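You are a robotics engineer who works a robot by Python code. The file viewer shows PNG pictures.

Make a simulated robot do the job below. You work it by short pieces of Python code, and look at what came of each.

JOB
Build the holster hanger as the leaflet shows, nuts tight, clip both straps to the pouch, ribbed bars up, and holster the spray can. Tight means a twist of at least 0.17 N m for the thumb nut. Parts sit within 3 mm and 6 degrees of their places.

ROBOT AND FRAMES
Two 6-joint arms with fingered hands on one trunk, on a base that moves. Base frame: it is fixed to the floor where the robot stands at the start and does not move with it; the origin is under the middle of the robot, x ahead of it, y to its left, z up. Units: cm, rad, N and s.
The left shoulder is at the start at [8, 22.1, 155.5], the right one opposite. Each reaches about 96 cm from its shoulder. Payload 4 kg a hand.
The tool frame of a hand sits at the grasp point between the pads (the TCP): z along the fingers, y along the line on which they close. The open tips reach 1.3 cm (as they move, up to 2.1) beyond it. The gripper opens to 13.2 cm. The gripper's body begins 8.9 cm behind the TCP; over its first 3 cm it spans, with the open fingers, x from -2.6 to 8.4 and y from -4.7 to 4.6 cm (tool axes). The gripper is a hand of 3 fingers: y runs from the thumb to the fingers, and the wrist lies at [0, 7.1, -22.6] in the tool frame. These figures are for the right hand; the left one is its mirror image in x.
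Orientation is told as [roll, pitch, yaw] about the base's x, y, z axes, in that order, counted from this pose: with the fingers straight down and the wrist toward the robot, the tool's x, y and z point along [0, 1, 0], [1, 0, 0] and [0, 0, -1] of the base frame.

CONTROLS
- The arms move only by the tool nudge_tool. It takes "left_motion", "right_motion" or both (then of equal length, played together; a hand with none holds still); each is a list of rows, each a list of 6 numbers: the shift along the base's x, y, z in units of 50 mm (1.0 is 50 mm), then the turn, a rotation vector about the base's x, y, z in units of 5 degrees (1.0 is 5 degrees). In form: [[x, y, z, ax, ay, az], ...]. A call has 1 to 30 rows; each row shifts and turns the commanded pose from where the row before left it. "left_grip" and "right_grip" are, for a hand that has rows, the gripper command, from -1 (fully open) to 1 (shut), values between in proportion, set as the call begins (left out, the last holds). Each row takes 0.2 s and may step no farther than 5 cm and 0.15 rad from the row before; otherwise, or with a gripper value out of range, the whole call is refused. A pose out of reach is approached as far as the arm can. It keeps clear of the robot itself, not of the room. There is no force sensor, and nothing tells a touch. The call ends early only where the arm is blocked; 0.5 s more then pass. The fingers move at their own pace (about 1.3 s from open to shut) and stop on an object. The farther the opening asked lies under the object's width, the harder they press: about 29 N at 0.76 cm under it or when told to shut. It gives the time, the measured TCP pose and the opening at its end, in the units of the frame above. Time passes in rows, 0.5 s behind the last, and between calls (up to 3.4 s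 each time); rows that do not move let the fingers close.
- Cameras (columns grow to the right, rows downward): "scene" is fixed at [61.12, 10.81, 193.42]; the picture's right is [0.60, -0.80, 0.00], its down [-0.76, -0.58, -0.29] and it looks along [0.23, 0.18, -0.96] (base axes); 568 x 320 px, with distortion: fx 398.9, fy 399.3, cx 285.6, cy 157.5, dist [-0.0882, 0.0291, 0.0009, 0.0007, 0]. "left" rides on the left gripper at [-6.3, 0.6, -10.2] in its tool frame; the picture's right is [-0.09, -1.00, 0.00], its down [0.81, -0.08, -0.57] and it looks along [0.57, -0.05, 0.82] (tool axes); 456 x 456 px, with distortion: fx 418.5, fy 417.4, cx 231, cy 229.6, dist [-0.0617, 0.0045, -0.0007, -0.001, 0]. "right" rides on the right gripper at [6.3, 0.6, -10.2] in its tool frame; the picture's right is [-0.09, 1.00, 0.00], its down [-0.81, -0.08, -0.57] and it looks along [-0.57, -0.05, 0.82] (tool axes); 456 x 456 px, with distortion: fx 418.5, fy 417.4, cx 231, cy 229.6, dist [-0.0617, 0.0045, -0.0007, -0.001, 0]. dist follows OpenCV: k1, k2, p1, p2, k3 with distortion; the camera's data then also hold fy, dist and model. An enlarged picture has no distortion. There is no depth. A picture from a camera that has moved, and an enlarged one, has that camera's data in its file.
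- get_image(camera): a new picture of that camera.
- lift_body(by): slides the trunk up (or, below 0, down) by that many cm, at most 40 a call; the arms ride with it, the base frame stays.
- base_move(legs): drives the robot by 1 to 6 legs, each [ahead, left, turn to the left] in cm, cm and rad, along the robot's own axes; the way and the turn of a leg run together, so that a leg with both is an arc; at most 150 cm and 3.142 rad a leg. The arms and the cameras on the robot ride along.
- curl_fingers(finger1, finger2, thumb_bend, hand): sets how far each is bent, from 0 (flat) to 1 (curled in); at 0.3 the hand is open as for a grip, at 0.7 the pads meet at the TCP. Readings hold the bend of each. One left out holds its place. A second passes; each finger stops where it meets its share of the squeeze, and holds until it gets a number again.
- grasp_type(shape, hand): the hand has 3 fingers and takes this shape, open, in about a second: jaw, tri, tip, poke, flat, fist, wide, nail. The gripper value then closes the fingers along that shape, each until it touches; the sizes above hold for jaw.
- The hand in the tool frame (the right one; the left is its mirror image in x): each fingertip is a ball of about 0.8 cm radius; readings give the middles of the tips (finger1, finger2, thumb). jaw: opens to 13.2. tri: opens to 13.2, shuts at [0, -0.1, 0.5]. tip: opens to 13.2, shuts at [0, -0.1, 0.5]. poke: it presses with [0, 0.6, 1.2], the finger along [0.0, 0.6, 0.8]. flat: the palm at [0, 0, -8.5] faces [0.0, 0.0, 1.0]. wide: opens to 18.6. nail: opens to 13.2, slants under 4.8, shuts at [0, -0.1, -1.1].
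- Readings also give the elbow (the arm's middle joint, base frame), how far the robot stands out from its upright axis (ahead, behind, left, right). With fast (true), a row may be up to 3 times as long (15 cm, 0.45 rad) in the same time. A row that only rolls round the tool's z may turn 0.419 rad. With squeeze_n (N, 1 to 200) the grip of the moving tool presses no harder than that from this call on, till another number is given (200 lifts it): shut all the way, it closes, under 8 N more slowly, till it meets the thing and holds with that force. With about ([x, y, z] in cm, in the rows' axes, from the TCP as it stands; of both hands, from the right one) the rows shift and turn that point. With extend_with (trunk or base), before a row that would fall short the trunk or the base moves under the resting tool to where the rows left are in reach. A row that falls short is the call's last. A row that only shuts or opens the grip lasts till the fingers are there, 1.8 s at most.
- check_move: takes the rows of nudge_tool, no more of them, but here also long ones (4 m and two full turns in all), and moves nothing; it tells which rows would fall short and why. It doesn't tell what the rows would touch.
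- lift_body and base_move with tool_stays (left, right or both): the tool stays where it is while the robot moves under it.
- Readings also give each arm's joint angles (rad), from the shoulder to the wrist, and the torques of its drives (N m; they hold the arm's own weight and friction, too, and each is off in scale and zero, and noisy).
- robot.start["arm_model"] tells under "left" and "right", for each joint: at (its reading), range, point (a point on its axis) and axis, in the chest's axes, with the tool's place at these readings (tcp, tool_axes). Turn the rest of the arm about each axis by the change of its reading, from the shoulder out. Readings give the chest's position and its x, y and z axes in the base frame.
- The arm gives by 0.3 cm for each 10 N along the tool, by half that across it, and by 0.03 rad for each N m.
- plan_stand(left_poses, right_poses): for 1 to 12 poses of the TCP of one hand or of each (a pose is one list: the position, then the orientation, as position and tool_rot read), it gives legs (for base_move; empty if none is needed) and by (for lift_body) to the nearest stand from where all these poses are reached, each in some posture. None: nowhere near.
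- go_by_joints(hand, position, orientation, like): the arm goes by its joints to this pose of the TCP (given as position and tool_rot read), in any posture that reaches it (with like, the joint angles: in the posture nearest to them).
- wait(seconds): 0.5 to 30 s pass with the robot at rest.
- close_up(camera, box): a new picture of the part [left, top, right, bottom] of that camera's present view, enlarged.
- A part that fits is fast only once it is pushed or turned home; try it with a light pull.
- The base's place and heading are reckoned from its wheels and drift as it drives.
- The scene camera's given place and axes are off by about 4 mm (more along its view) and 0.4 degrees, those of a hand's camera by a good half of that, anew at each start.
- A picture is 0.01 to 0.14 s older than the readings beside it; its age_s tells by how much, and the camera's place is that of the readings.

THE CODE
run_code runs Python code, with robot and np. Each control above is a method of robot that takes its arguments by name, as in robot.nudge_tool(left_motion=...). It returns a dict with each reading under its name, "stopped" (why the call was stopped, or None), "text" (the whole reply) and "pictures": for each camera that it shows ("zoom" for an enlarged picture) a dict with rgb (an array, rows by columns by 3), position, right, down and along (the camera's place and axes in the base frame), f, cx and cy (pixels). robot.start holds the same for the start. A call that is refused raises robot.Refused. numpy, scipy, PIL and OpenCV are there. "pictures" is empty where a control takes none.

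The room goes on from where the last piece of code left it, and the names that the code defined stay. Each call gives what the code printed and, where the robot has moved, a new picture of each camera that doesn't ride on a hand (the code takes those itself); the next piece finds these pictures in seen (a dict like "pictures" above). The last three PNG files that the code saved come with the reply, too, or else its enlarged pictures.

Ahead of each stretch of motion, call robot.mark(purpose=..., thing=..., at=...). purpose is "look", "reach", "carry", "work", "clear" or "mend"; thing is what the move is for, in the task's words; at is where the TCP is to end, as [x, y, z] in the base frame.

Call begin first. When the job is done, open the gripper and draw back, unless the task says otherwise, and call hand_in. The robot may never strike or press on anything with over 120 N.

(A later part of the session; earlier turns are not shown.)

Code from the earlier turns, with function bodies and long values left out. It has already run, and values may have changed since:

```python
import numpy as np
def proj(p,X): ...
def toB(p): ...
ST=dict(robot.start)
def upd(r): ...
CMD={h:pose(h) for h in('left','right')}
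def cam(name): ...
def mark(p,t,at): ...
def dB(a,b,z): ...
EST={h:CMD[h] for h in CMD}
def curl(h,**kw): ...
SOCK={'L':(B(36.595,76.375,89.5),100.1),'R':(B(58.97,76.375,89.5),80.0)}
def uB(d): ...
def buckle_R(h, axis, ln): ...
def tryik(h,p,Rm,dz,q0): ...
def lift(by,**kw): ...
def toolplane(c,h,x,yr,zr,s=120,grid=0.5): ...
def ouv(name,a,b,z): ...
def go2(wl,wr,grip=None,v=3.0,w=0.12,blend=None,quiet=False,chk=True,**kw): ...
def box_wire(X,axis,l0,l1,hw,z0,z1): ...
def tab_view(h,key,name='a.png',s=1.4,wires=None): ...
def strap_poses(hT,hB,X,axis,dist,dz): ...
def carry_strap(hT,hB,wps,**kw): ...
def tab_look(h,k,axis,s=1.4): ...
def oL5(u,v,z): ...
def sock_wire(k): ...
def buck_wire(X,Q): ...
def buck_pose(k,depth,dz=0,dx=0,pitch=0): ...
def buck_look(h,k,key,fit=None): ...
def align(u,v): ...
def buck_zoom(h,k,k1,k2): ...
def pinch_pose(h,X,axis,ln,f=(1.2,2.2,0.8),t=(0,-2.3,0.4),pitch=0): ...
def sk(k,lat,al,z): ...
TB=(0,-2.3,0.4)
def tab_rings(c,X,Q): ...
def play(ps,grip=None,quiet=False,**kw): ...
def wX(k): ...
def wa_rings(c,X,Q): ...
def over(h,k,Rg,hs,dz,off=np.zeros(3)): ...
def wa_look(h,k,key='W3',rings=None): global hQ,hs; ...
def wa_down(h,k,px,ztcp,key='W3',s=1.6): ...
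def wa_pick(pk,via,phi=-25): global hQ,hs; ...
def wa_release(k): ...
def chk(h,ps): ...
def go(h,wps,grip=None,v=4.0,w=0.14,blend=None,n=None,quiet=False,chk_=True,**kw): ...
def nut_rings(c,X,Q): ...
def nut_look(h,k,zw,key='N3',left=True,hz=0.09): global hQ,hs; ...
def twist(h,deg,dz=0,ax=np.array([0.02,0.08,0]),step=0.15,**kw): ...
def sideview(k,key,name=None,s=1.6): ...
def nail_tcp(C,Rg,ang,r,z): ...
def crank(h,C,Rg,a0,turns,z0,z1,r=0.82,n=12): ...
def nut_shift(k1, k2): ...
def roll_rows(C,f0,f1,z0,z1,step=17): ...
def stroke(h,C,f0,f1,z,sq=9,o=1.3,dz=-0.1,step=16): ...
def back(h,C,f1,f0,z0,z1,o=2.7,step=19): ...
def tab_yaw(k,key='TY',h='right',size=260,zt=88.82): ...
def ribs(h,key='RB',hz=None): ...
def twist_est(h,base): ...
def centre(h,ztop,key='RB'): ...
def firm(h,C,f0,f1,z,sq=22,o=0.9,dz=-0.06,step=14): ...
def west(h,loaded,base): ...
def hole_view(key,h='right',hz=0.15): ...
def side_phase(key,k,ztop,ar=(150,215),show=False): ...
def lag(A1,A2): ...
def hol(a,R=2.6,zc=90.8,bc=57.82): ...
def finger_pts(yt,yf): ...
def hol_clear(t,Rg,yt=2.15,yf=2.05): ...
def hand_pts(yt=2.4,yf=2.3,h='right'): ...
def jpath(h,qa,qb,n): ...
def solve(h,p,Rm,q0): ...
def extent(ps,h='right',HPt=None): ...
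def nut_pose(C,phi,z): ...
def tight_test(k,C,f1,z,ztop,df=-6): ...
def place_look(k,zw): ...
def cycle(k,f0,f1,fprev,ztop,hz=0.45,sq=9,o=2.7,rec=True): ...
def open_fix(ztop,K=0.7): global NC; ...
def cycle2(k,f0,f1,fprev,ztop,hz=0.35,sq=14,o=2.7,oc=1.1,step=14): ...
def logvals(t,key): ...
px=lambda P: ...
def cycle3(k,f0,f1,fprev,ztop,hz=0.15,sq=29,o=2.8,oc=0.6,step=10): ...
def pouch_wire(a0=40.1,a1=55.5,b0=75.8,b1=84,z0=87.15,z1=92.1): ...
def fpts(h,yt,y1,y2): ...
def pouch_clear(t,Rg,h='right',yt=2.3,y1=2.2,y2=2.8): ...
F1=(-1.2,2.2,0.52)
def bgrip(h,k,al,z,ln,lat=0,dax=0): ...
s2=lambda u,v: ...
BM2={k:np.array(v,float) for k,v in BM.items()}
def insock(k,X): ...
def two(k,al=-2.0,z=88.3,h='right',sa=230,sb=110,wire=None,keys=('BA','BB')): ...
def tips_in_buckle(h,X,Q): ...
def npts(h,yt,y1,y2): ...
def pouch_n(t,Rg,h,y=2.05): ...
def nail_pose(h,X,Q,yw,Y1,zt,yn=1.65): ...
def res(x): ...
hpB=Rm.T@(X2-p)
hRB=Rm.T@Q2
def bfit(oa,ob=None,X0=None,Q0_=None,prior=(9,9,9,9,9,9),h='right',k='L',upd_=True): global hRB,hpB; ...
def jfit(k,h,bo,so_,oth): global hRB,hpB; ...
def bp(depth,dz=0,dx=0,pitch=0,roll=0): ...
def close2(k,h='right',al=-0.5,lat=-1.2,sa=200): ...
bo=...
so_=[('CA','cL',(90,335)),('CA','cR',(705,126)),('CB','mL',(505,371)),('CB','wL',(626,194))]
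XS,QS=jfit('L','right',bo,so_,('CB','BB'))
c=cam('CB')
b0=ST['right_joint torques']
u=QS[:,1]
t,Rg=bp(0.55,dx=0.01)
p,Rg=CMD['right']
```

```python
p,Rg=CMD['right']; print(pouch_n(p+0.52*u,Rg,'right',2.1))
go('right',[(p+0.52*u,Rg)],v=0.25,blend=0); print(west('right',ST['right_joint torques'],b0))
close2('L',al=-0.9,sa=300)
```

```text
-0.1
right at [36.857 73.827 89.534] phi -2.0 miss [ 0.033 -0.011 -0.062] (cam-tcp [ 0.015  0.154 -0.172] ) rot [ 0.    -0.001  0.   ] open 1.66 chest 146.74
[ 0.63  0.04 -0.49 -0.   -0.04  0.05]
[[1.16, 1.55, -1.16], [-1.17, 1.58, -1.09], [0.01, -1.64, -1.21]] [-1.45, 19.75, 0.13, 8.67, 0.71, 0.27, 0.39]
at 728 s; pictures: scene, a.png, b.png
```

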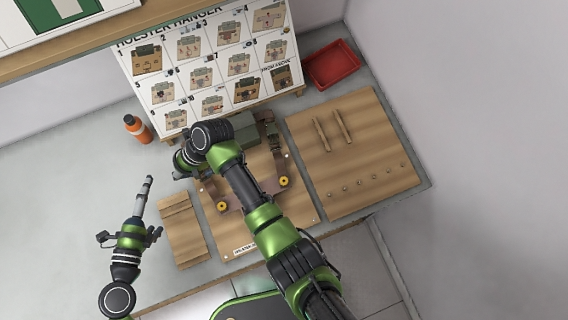

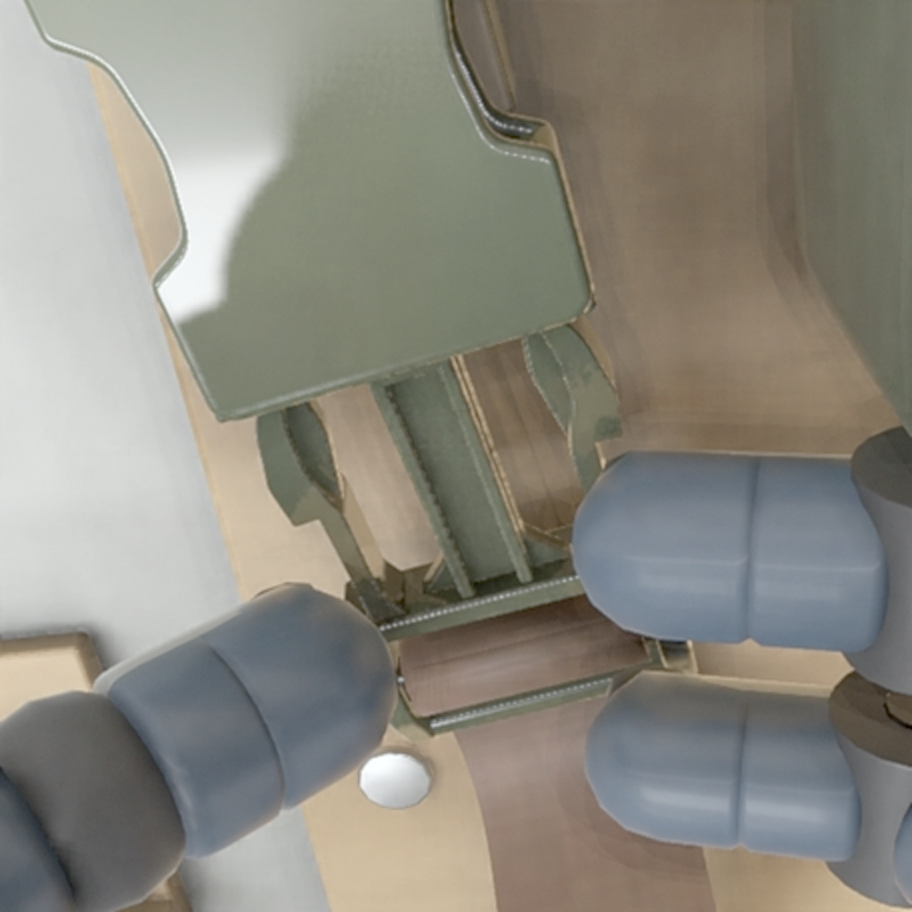

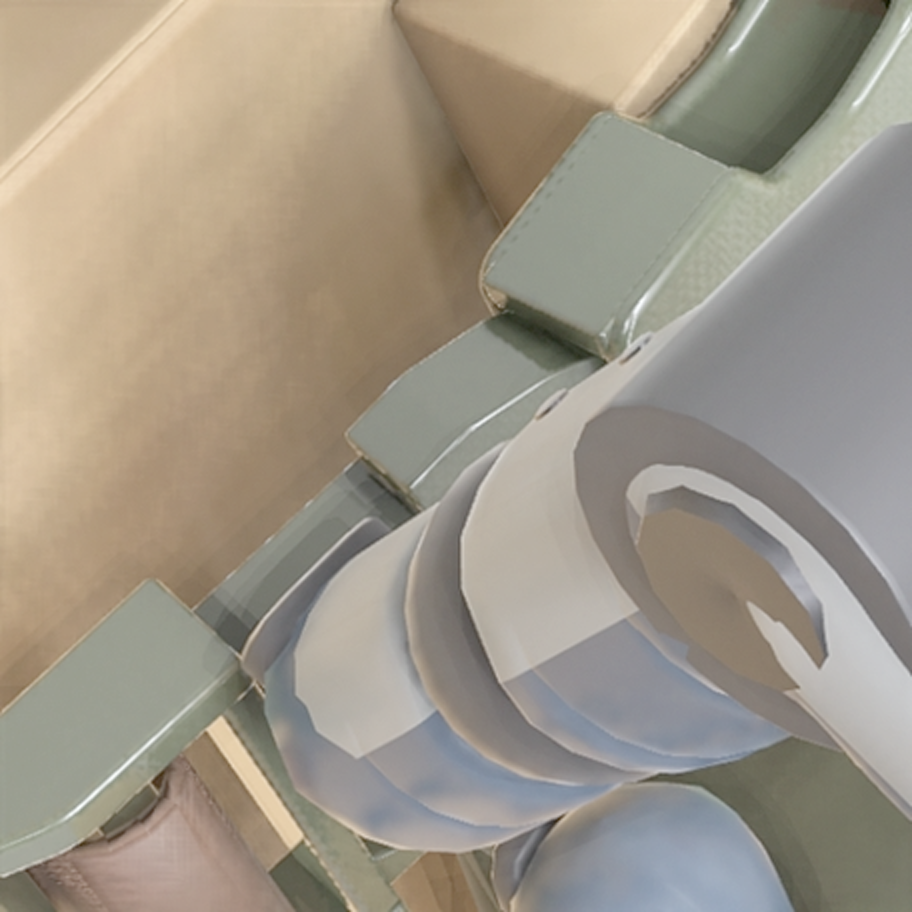

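```python
two('L',al=-3.2,z=88.8,sa=330,sb=140)
```

```text
[[1.16, 1.55, -1.16], [-1.17, 1.58, -1.09], [0.01, -1.64, -1.21]] [-1.45, 19.75, 0.13, 8.67, 0.71, 0.27, 0.39]
at 728 s; pictures: a.png, b.png
```

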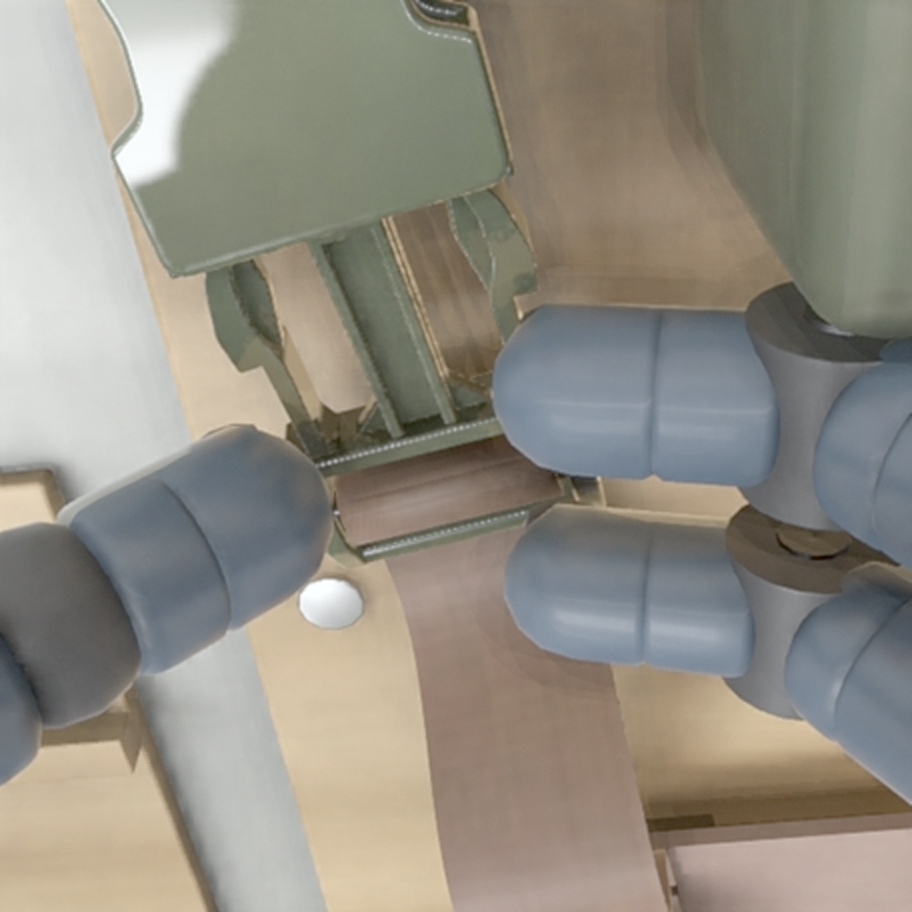

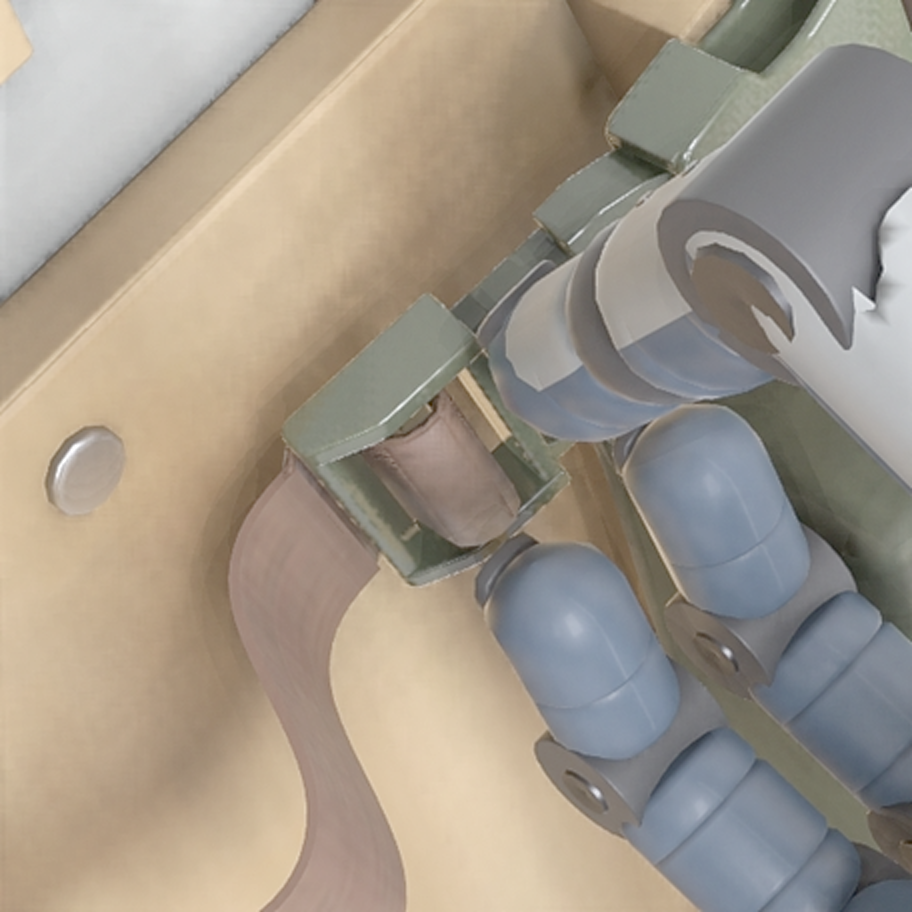

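```python
bo=[('BA','shL',(240,372)),('BA','shR',(536,289)),('BA','baL',(345,565)),
    ('BB','fbL',(428,292)),('BB','bbL',(281,434)),('BB','baL',(320,470)),('BB','baR',(418,586)),('BB','fR',(571,480)),('BB','sbL',(533,214)),('BB','fL',(484,345))]
so_=[('BA','cL',(173,277)),('BA','cR',(514,172)),('BB','mL',(643,156)),('BB','wL',(706,58))]
XS,QS=jfit('L','right',bo,so_,('BB',))
p,Rm=EST['right']; XBk=p+Rm@hpB; QBk=Rm@hRB
print([(k_,insock('L',XBk+QBk@BM2[k_]).tolist()) for k_ in('fL','fbL','baL','bbL','baR')])
```

```text
res [ 0.1 -0.6 -1.5 -3.9  1.1  4.1  1.4  1.5 -0.4 -0.8 -3.8 -2.   0.7  3.5 -0.5 -0.5  4.7  2.2 -2.9 -2.3  1.6  0.2 -0.3  1.  -1.  -3.2  1.8  1.4] socket shift [-0.14  0.09 -0.06] cam off [1.7 5.8]
tip mid [-0.03  0.53  0.09] tipL [-1.07  0.53  0.13] tipR [1.02 0.53 0.05] front [-0.05 -2.59 -0.56] pitch,roll,yaw [11.8  2.2  0.1]
[[1.66, 1.09, 1.71], [1.19, -1.16, 2.08], [-1.7, 0.65, 1.74]]
[('fL', [-1.79, -2.56, 89.31]), ('fbL', [-1.82, -2.39, 88.5]), ('baL', [-1.82, -4.61, 88.65]), ('bbL', [-1.83, -4.49, 88.06]), ('baR', [1.48, -4.59, 88.52])]
at 728 s; pictures: none, as the robot has not moved
```

```python
Xp=XBk+QBk@np.array([0,-1.6,-0.05]); print(insock('L',Xp))
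tg,Rg=pinch_pose('right',Xp,100.1-2,5,f=F1,t=TB)
print('f2',toB(tg+Rg@[-1.22,3.1,0.5]))
mark('mend','left buckle',tg)
p,Rm=CMD['right']
go('right',[(p+dB(0.05,-0.3,0.9),Rm),(tg+[0,0,2.0],Rg)],v=0.9,w=0.06)
curl('right',finger1=0.578,finger2=0.555,thumb_bend=0.578)
two('L',al=-3.2,z=88.8,sa=330,sb=140)
```

```text
[-0.17 -4.03 88.48]
f2 [40.061 70.199 88.283]
sim right rows 5 worst 0.01 margin 0.57 jump 0.09 q [-0.375  0.383  0.     1.295  0.642 -1.39   1.828]
right at [37.123 71.747 90.889] phi -7.1 miss [0.001 0.07  0.023] (cam-tcp [-0.002  0.122 -0.084] ) rot [-0.004  0.004 -0.004] open 1.66 chest 146.74
open 3.08 bend [0.66, 0.64, 0.57] tips [[1.2, 1.83, -0.26], [-1.22, 2.23, -0.19], [-0.02, -2.57, 0.13]]
[[1.2, 1.83, -0.26], [-1.22, 2.23, -0.19], [-0.02, -2.57, 0.13]] [-1.79, 17.08, -0.15, 9.57, 0.58, 0.4, 0.47]
at 731 s; pictures: scene, a.png, b.png
```

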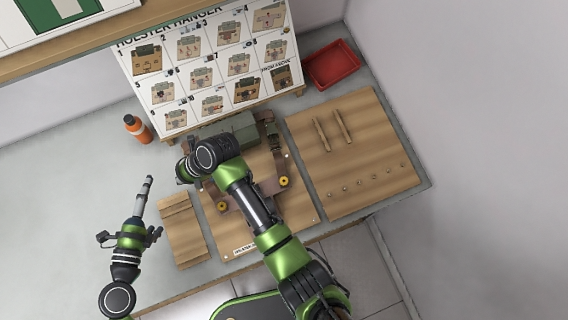

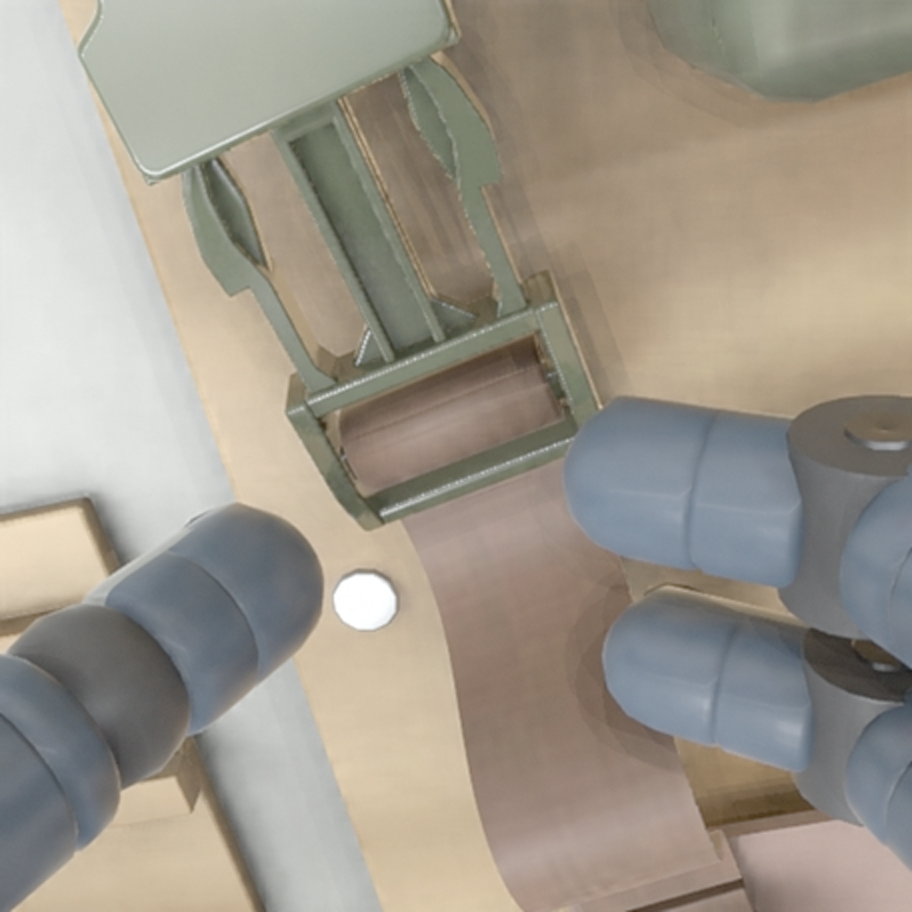

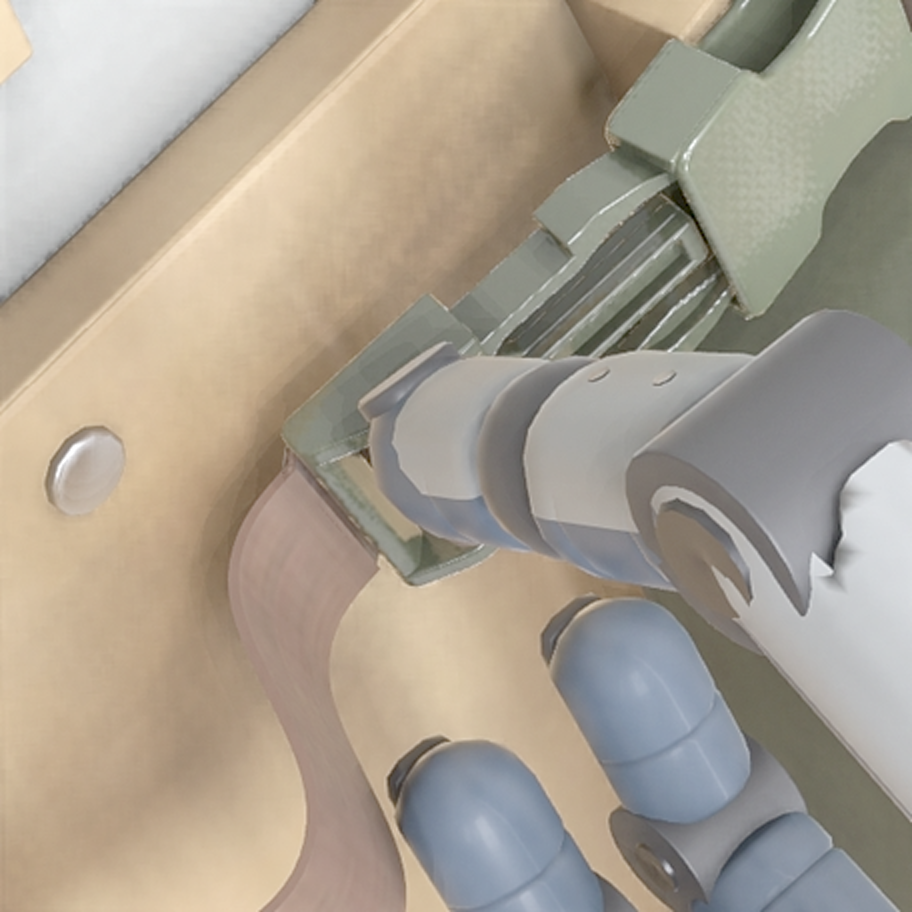

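```python
upd(robot.wait(seconds=0.7)); print(ST['right_bend'],ST['right_fingertips'],ST['right_shape'])
```

```text
[0.61, 0.59, 0.57] [[1.24, 2.42, 0.21], [-1.15, 2.86, 0.13], [0.02, -3.06, 0.37]] fingers
at 732 s; pictures: scene
```

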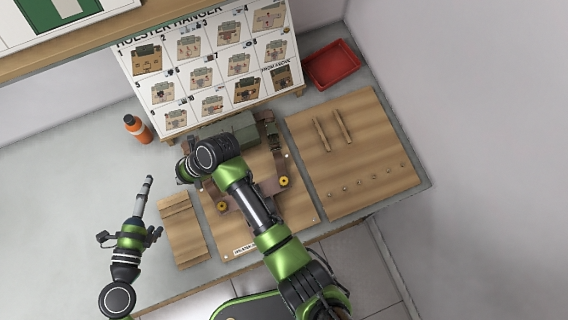

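```python
go('right',[(tg+[0,0,1.5],Rg,0.18)],blend=0); print(ST['right_fingertips'])
assert ST['right_fingertips'][0][1]>2.65
go('right',[(tg,Rg)],v=0.6,blend=0)
two('L',al=-3.4,z=88.6,sa=330,sb=140); print(tips_in_buckle('right',XBk,QBk))
```

```text
right at [37.132 71.722 90.379] phi -7.1 miss [ 0.047 -0.055 -0.031] (cam-tcp [-0.124  0.095  0.047] ) rot [-0.004  0.003 -0.003] open 4.62 chest 146.74
[[1.21, 2.9, 0.42], [-1.19, 3.31, 0.53], [0.02, -3.06, 0.37]]
right at [37.121 71.731 88.902] phi -7.1 miss [-0.007 -0.006  0.088] (cam-tcp [0.019 0.151 0.005] ) rot [ 0.001  0.    -0.003] open 4.62 chest 146.74
[[1.21, 2.9, 0.42], [-1.19, 3.31, 0.53], [0.02, -3.06, 0.37]] [-1.51, 16.16, 0.9, 9.52, 0.66, 0.32, 0.45]
[[ 2.99 -1.85  0.24]
 [ 2.68 -4.27  0.4 ]
 [-3.05 -1.28 -0.18]]
at 734 s; pictures: scene, a.png, b.png
```

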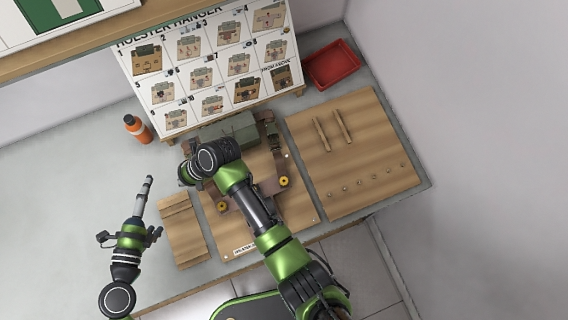

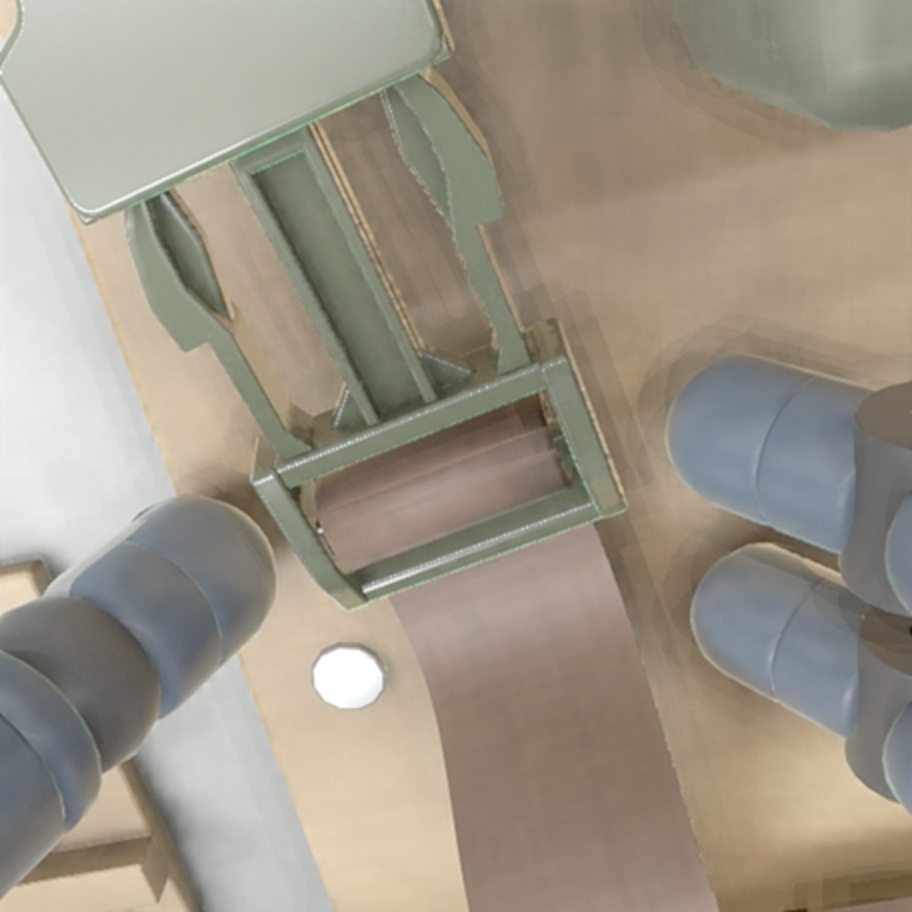

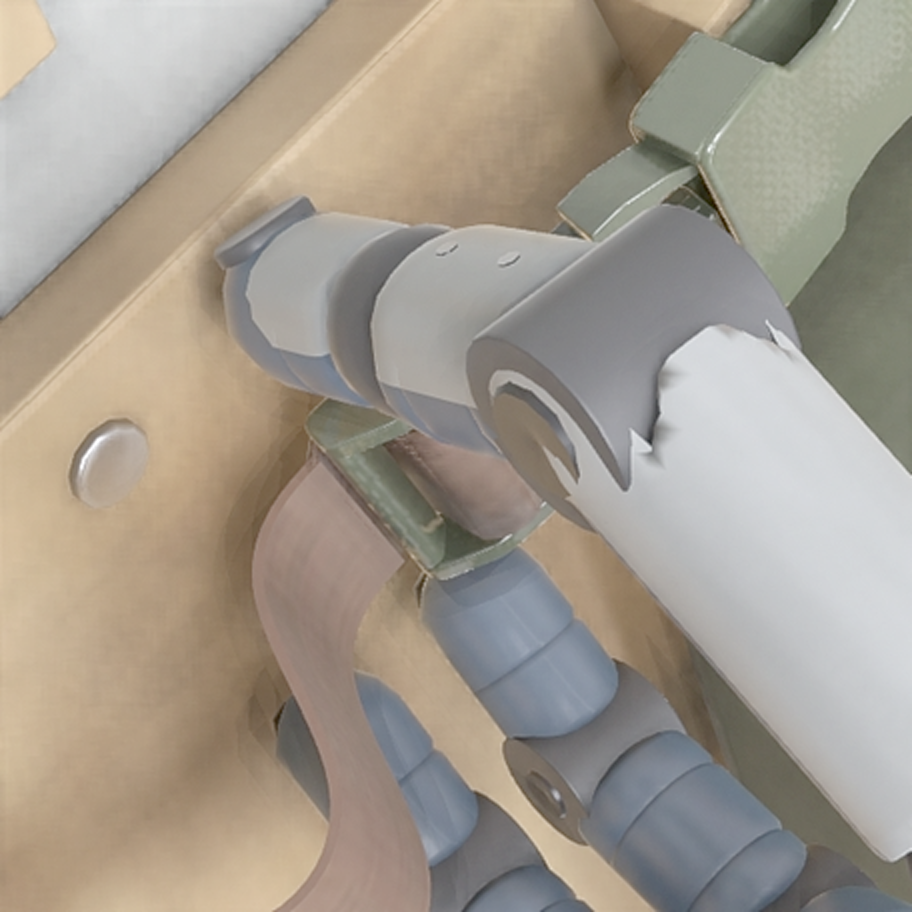

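```python
p,Rm=EST['right']; hpB=Rm.T@(XBk-p); hRB=Rm.T@QBk
X4,Q4=bfit({'fL':(252,484),'fR':(562,358),'baL':(348,611),'baR':(626,510),'shL':(185,350),'shR':(501,217)},prior=(9,9,9,0.03,0.02,9))
```

```text
pos [36.878 73.81  88.818] rot deg [12.661  1.451  9.816] res [ 0.1 -1.9  1.1 -1.5 -0.6  1.1 -0.8  0.5  0.2  1.6 -0.2  0.3]
front [-0.18 -2.57 88.82] tips [-0.17  0.53 89.52] pitch,roll,yaw [12.7  0.4 -0.2]
[[3.02, -1.75, 0.19], [2.72, -4.16, 0.4], [-3.03, -1.19, -0.05]]
at 734 s; pictures: none, as the robot has not moved
```

```python
p,Rg=CMD['right']; u=QS[:,1]
go('right',[(p-0.17*u+[0,0,-0.08],Rg)],v=0.3,blend=0,squeeze_n=29)
curl('right',finger1=0.637,thumb_bend=0.637)
two('L',al=-3.0,z=88.8,sa=330,sb=140)
```

```text
right at [37.143 71.576 88.804] phi -7.1 miss [-0.043  0.057 -0.091] (cam-tcp [ 0.012  0.011 -0.058] ) rot [ 0.004 -0.    -0.002] open 4.62 chest 146.74
open 2.99 bend [0.62, 0.55, 0.63] tips [[1.27, 2.18, 0.59], [-1.19, 3.31, 0.53], [0.09, -2.18, 0.51]]
[[1.27, 2.18, 0.59], [-1.19, 3.31, 0.53], [0.09, -2.18, 0.51]] [-1.77, 16.71, 0.2, 9.25, 0.61, 0.3, 0.44]
at 736 s; pictures: scene, a.png, b.png
```

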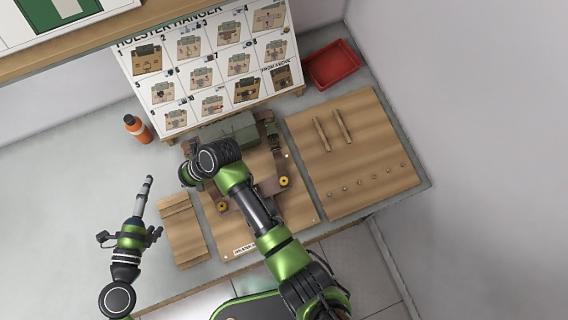

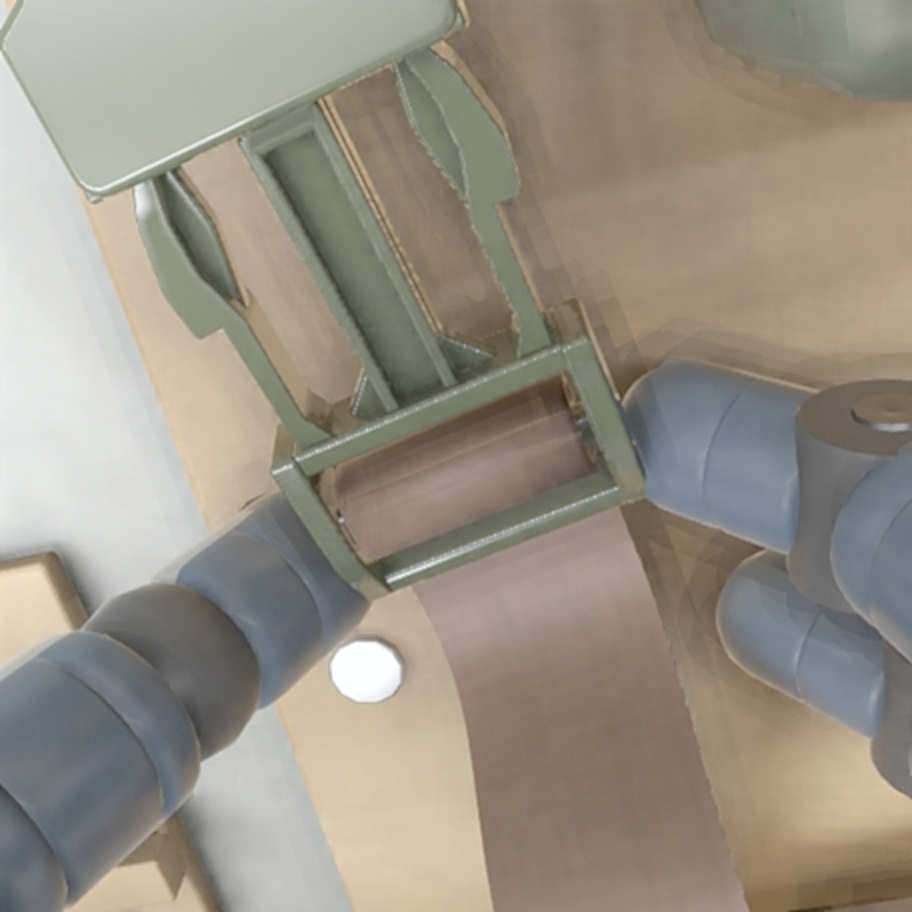

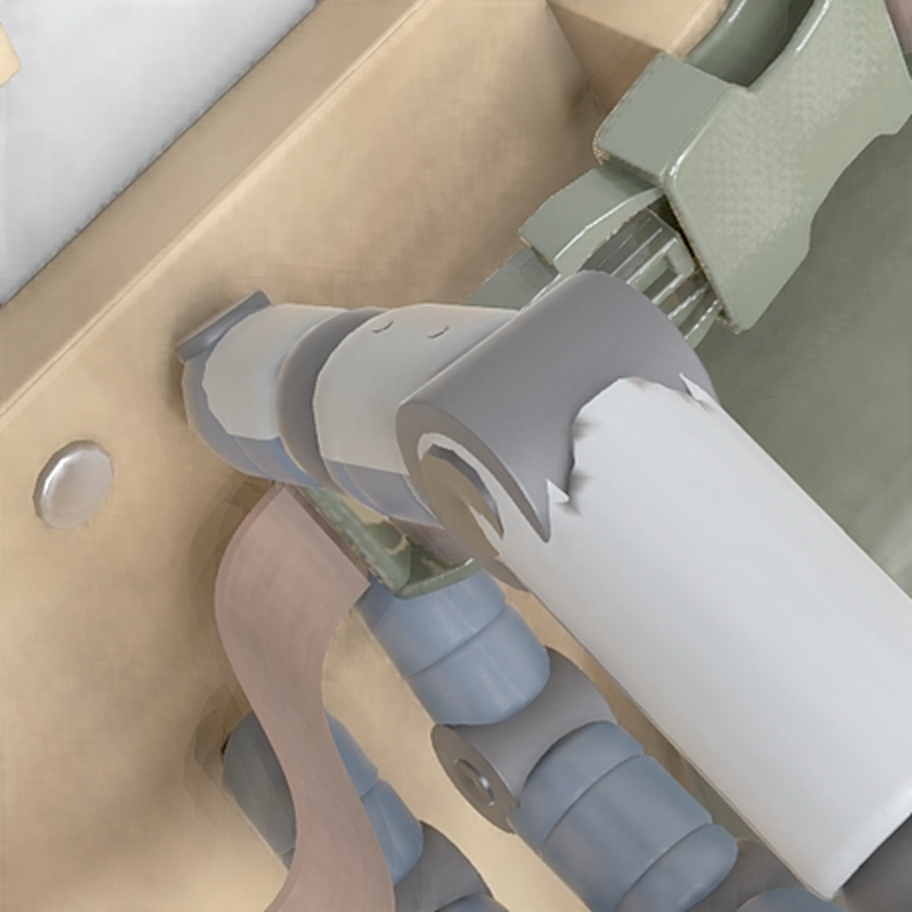

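```python
p,Rm=EST['right']; hpB=Rm.T@(X4-p); hRB=Rm.T@Q4
X5,Q5=bfit({'fL':(272,470),'fR':(586,336),'baL':(372,600),'baR':(644,498),'shL':(198,338),'shR':(521,197)},prior=(9,9,9,0.03,0.02,9))
tp=np.array(ST['right_fingertips']); PM=(tp[0]+tp[2])/2; pb=(p+Rm@PM-X5)@Q5; print('pinch in buckle',pb)
def push_pose(depth,ln,h='right',k='L',dax=-2,dz=0):
    X=XS+QS@np.array([pb[0],depth-3.18+pb[1],pb[2]+dz]); t,Rg=pinch_pose(h,X,SOCK[k][1]+dax,ln,f=F1,t=TB)
    return X-Rg@PM,Rg
print(toB(XS),[(d,ln,pouch_clear(*push_pose(d,ln),yt=2.2,y1=2.2,y2=3.3)) for d,ln in((2.5,15),(3.18,15),(3.18,22),(3.3,25))])
b0=ST['right_joint torques']
mark('work','left buckle',push_pose(3.18,22)[0])
go('right',[push_pose(0.68,6,dz=-0.05)+(0.3,),push_pose(1.5,10)+(0.22,)],w=0.05,blend=0.5); print(west('right',ST['right_joint torques'],b0))
two('L',al=-1.8,z=89.5,sa=330,sb=120)
```

```text
pos [36.888 73.839 88.795] rot deg [13.404  1.673 10.182] res [-0.7 -1.1 -0.2  0.7 -1.9  0.9  1.9 -1.2  1.5  0.5 -0.7  0.1]
front [-0.17 -2.54 88.8 ] tips [-0.17  0.55 89.54] pitch,roll,yaw [13.5  0.5  0.2]
[[2.33, -1.72, -0.04], [2.67, -4.37, 0.43], [-2.19, -1.57, -0.15]]
pinch in buckle [ 0.068 -1.645 -0.094]
[36.469 76.455 89.439] [(2.5, 15, 0.87), (3.18, 15, 0.26), (3.18, 22, 0.4), (3.3, 25, 0.36)]
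sim right rows 8 worst 0.01 margin 0.66 jump 0.03 q [-0.376  0.347  0.     1.303  0.653 -1.299  1.758]
right at [37.046 72.416 89.763] phi -6.7 miss [-0.013 -0.091 -0.026] (cam-tcp [0.064 0.147 0.065] ) rot [-0.006 -0.001  0.004] open 3.17 chest 146.77
[ 2.53 -0.01  0.09  0.04  0.01  0.1 ]
[[1.27, 2.18, 0.59], [-1.19, 3.31, 0.53], [-0.04, -2.33, 0.39]] [-0.55, 17.87, 0.01, 10.12, 0.55, 0.93, 0.25]
at 738 s; pictures: scene, a.png, b.png
```

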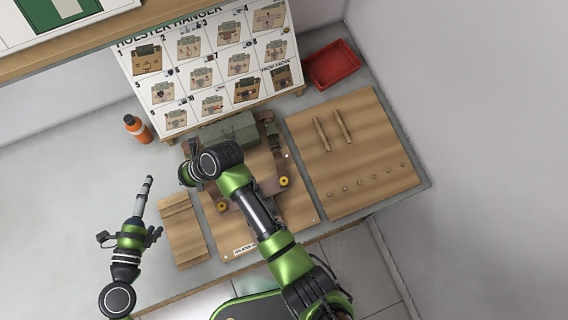

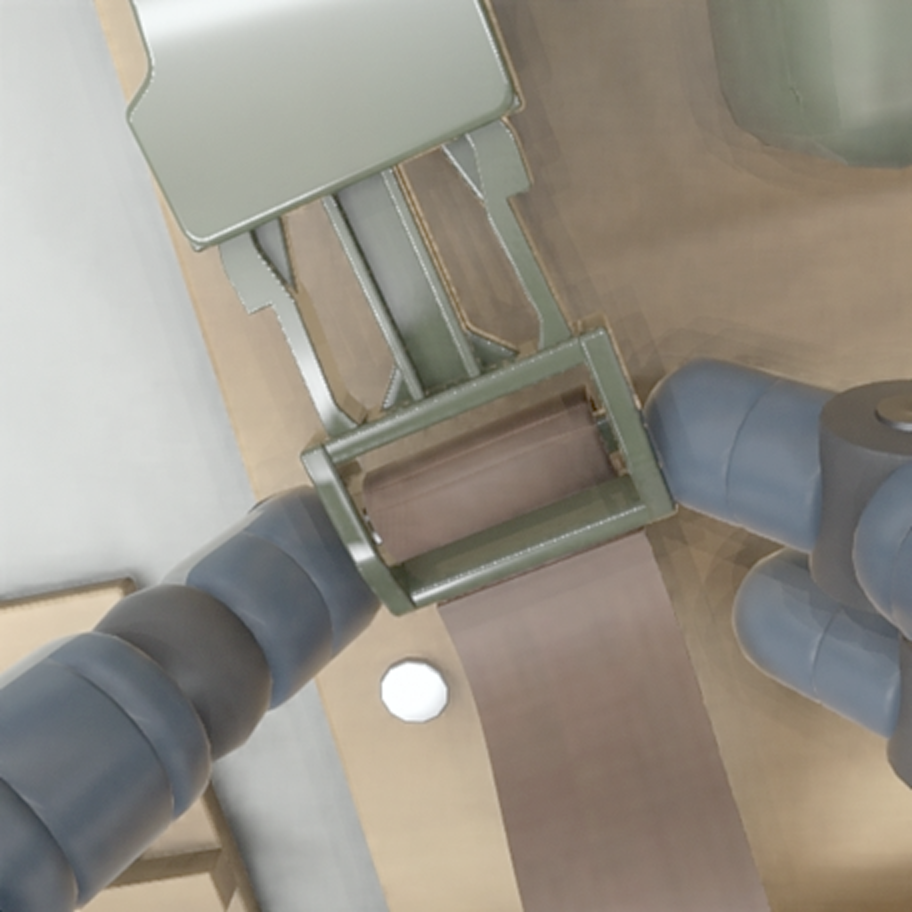

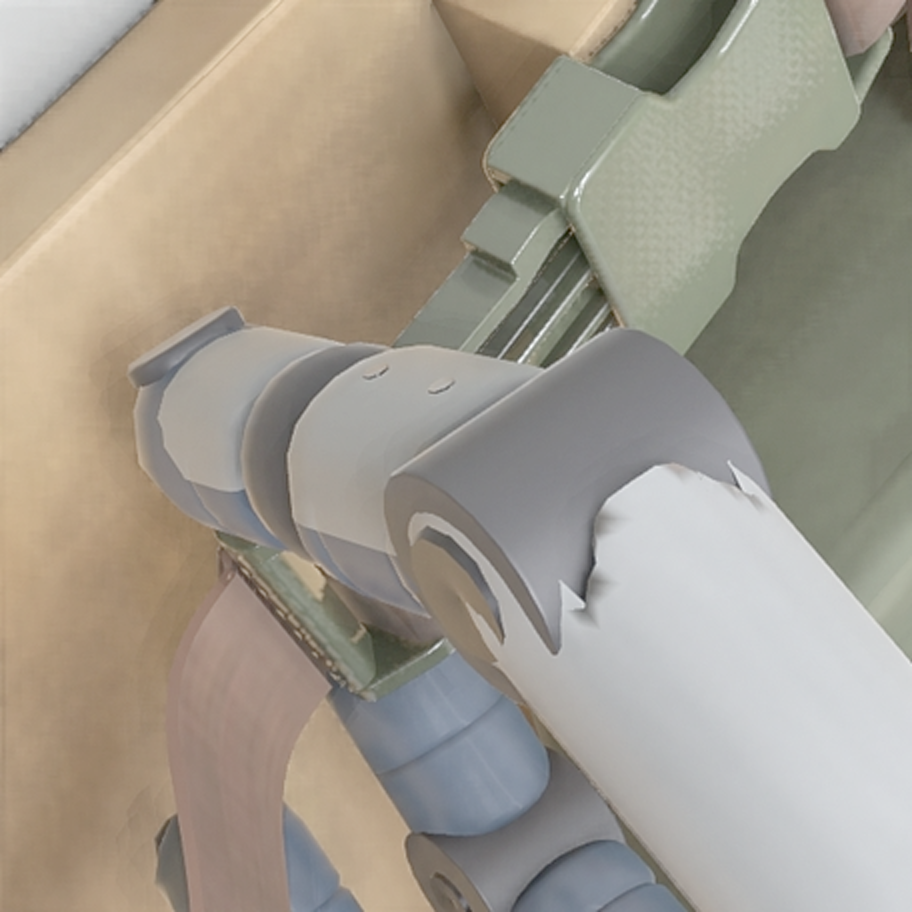

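```python
p,Rm=EST['right']; Qg=QS.copy(); Xg=XS+QS@[0,-1.9,0]; hpB=Rm.T@(Xg-p); hRB=Rm.T@Qg
bo=[('BA','fL',(302,456)),('BA','fR',(606,328)),('BA','baL',(396,616)),('BA','baR',(677,510)),('BA','shL',(248,313)),('BA','shR',(530,188)),('BB','sbL',(461,238)),('BB','shL',(512,267)),('BB','baR',(372,697))]
so_=[('BA','cL',(196,251)),('BA','cR',(524,107)),('BB','mL',(523,193)),('BB','wL',(600,75))]
XS2,QS2=jfit('L','right',bo,so_,('BB',))
```

```text
res [-0.1 -0.6 -1.2 -1.1  0.3 -0.4 -0.8 -1.3 -3.1  3.6  3.8 -2.1  1.7 -0.7 -1.5 -1.9 -1.8  4.5  2.2  1.5 -0.3  0.4 -0.6 -3.8  2.2  1.7] socket shift [-0.13  0.22 -0.03] cam off [-3.2  7.6]
tip mid [-0.07  1.12  0.21] tipL [-1.11  1.1   0.2 ] tipR [0.98 1.14 0.21] front [-0.01 -2.05  0.  ] pitch,roll,yaw [ 3.7 -0.2  1.1]
[[2.26, -1.55, -0.01], [2.58, -4.23, -0.22], [-2.44, -1.41, 0.06]]
at 738 s; pictures: none, as the robot has not moved
```

```python
go('right',[push_pose(2.6,17,dz=0.06)+(0.3,)],w=0.05,blend=0); print(west('right',ST['right_joint torques'],b0))
two('L',al=-1.2,z=89.5,sa=330,sb=120)
```

```text
right at [36.849 73.464 89.73 ] phi -6.6 miss [-0.044 -0.036 -0.022] (cam-tcp [-0.038  0.097 -0.154] ) rot [-0.002  0.001 -0.002] open 2.98 chest 146.77
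[ 4.17 -0.06  0.63 -0.02  0.06  0.04]
[[1.26, 2.21, 0.74], [-1.19, 3.31, 0.53], [0.01, -2.09, 0.46]] [-1.37, 18.45, -0.34, 11.12, 0.26, 1.33, 0.05]
at 739 s; pictures: scene, a.png, b.png
```

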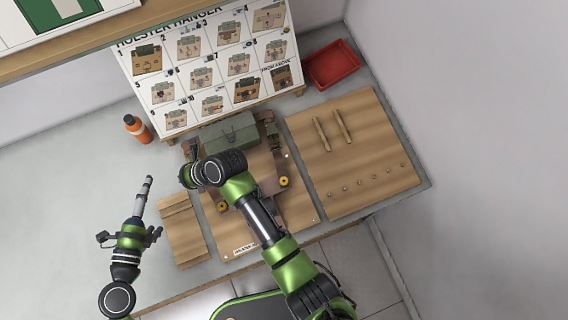

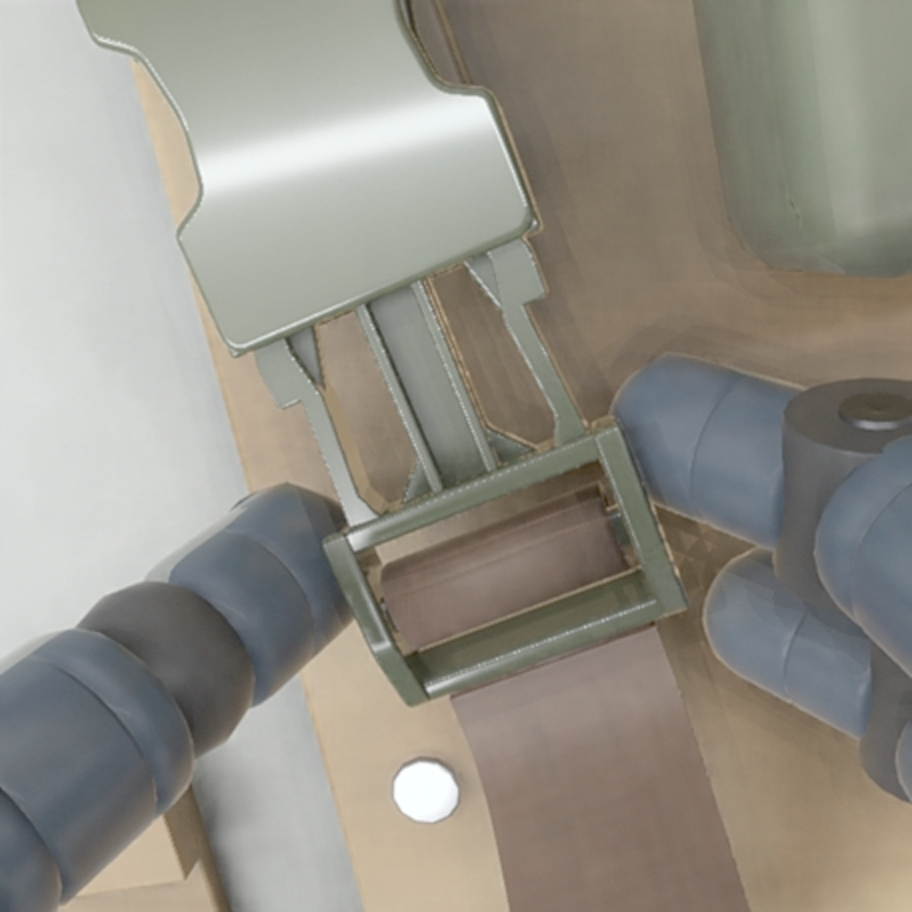

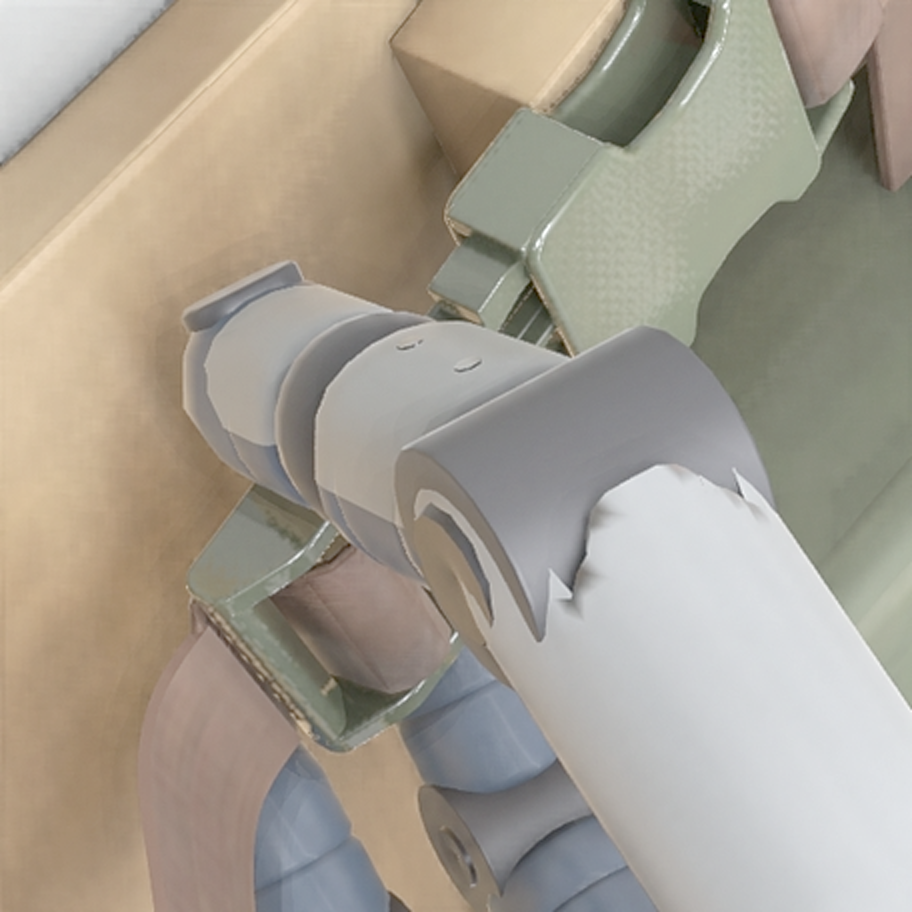

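```python
p,Rm=EST['right']; hpB=Rm.T@(Xg-p); hRB=Rm.T@Qg
bo=[('BA','fL',(324,541)),('BA','fR',(621,420)),('BA','baL',(410,706)),('BA','baR',(687,609)),('BA','shL',(278,409)),('BA','shR',(546,293)),('BB','sbL',(427,289)),('BB','shL',(476,315)),('BB','baR',(346,752)),('BB','bbL',(185,586)),('BB','baL',(232,617))]
so_=[('BA','cL',(233,357)),('BA','cR',(543,229)),('BB','mL',(485,242)),('BB','wL',(563,127))]
XS2,QS2=jfit('L','right',bo,so_,('BB',))
X6=p+Rm@hpB; Q6=Rm@hRB; print(insock('L',X6),insock('L',XS2))
for ln in(17,10,6,3):
    tp=np.array(ST['right_fingertips']); PM=(tp[0]+tp[2])/2; Xm=p+Rm@PM
    t,Rg=pinch_pose('right',Xm,100.1-2,ln,f=F1,t=TB); t=Xm-Rg@PM
    print(ln,[((t+Rg@np.array([-1.2,y,0.5])-X6)@Q6).round(2).tolist() for y in(3.3,2.6,2.3)],[pouch_clear(t+d*u,Rg,yt=2.2,y1=2.2,y2=2.4) for d in(0,0.6,0.9)])
```

```text
res [-0.1  0.4 -2.3 -0.5 -1.1  2.4 -0.5 -3.4 -1.3  1.7  4.8 -2.2  0.8 -1.1  0.5 -2.  -0.9  3.6 -1.7  0.9 -0.2 -0.2  2.6  1.3 -1.2  0.3 -0.4 -2.8  1.9  1.4] socket shift [-0.11  0.15 -0.07] cam off [-0.2  8. ]
tip mid [-0.03  1.17 -0.04] tipL [-1.07  1.15  0.02] tipR [ 1.02  1.19 -0.1 ] front [ 0.03 -2.01  0.03] pitch,roll,yaw [-1.2  3.   1.1]
[[2.28, -0.38, -0.05], [2.59, -2.99, -0.65], [-2.2, -0.27, -0.15]]
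[-0.05 -1.84 89.43] [-0.08  0.17 89.43]
17 [[2.58, -3.0, -0.62], [1.91, -2.78, -0.62], [1.63, -2.69, -0.62]] [0.83, 0.3, 0.04]
10 [[2.56, -3.06, -0.31], [1.89, -2.84, -0.33], [1.61, -2.75, -0.34]] [0.67, 0.14, -0.12]
6 [[2.55, -3.08, -0.13], [1.88, -2.86, -0.16], [1.6, -2.76, -0.17]] [0.58, 0.03, -0.24]
3 [[2.54, -3.08, 0.01], [1.88, -2.86, -0.03], [1.59, -2.77, -0.05]] [0.5, -0.06, -0.33]
at 739 s; pictures: none, as the robot has not moved
```

```python
t,Rg=pinch_pose('right',Xm,100.1-2,7,f=F1,t=TB); t=Xm-Rg@PM
go('right',[(t-0.08*u,Rg)],w=0.07,blend=0)
curl('right',finger2=0.603)
two('L',al=-2.2,z=89.5,sa=330,sb=130)
```

```text
right at [36.884 73.454 89.847] phi -6.8 miss [ 0.154 -0.044 -0.027] (cam-tcp [0.087 0.127 0.072] ) rot [0.004 0.003 0.003] open 3.06 chest 146.73
open 2.98 bend [0.62, 0.59, 0.63] tips [[1.17, 2.13, 0.58], [-1.16, 2.54, 0.72], [0.0, -2.29, 0.57]]
[[1.17, 2.13, 0.58], [-1.16, 2.54, 0.72], [0.0, -2.29, 0.57]] [-1.55, 19.89, 0.38, 9.7, 0.5, 1.15, 0.16]
at 741 s; pictures: scene, a.png, b.png
```

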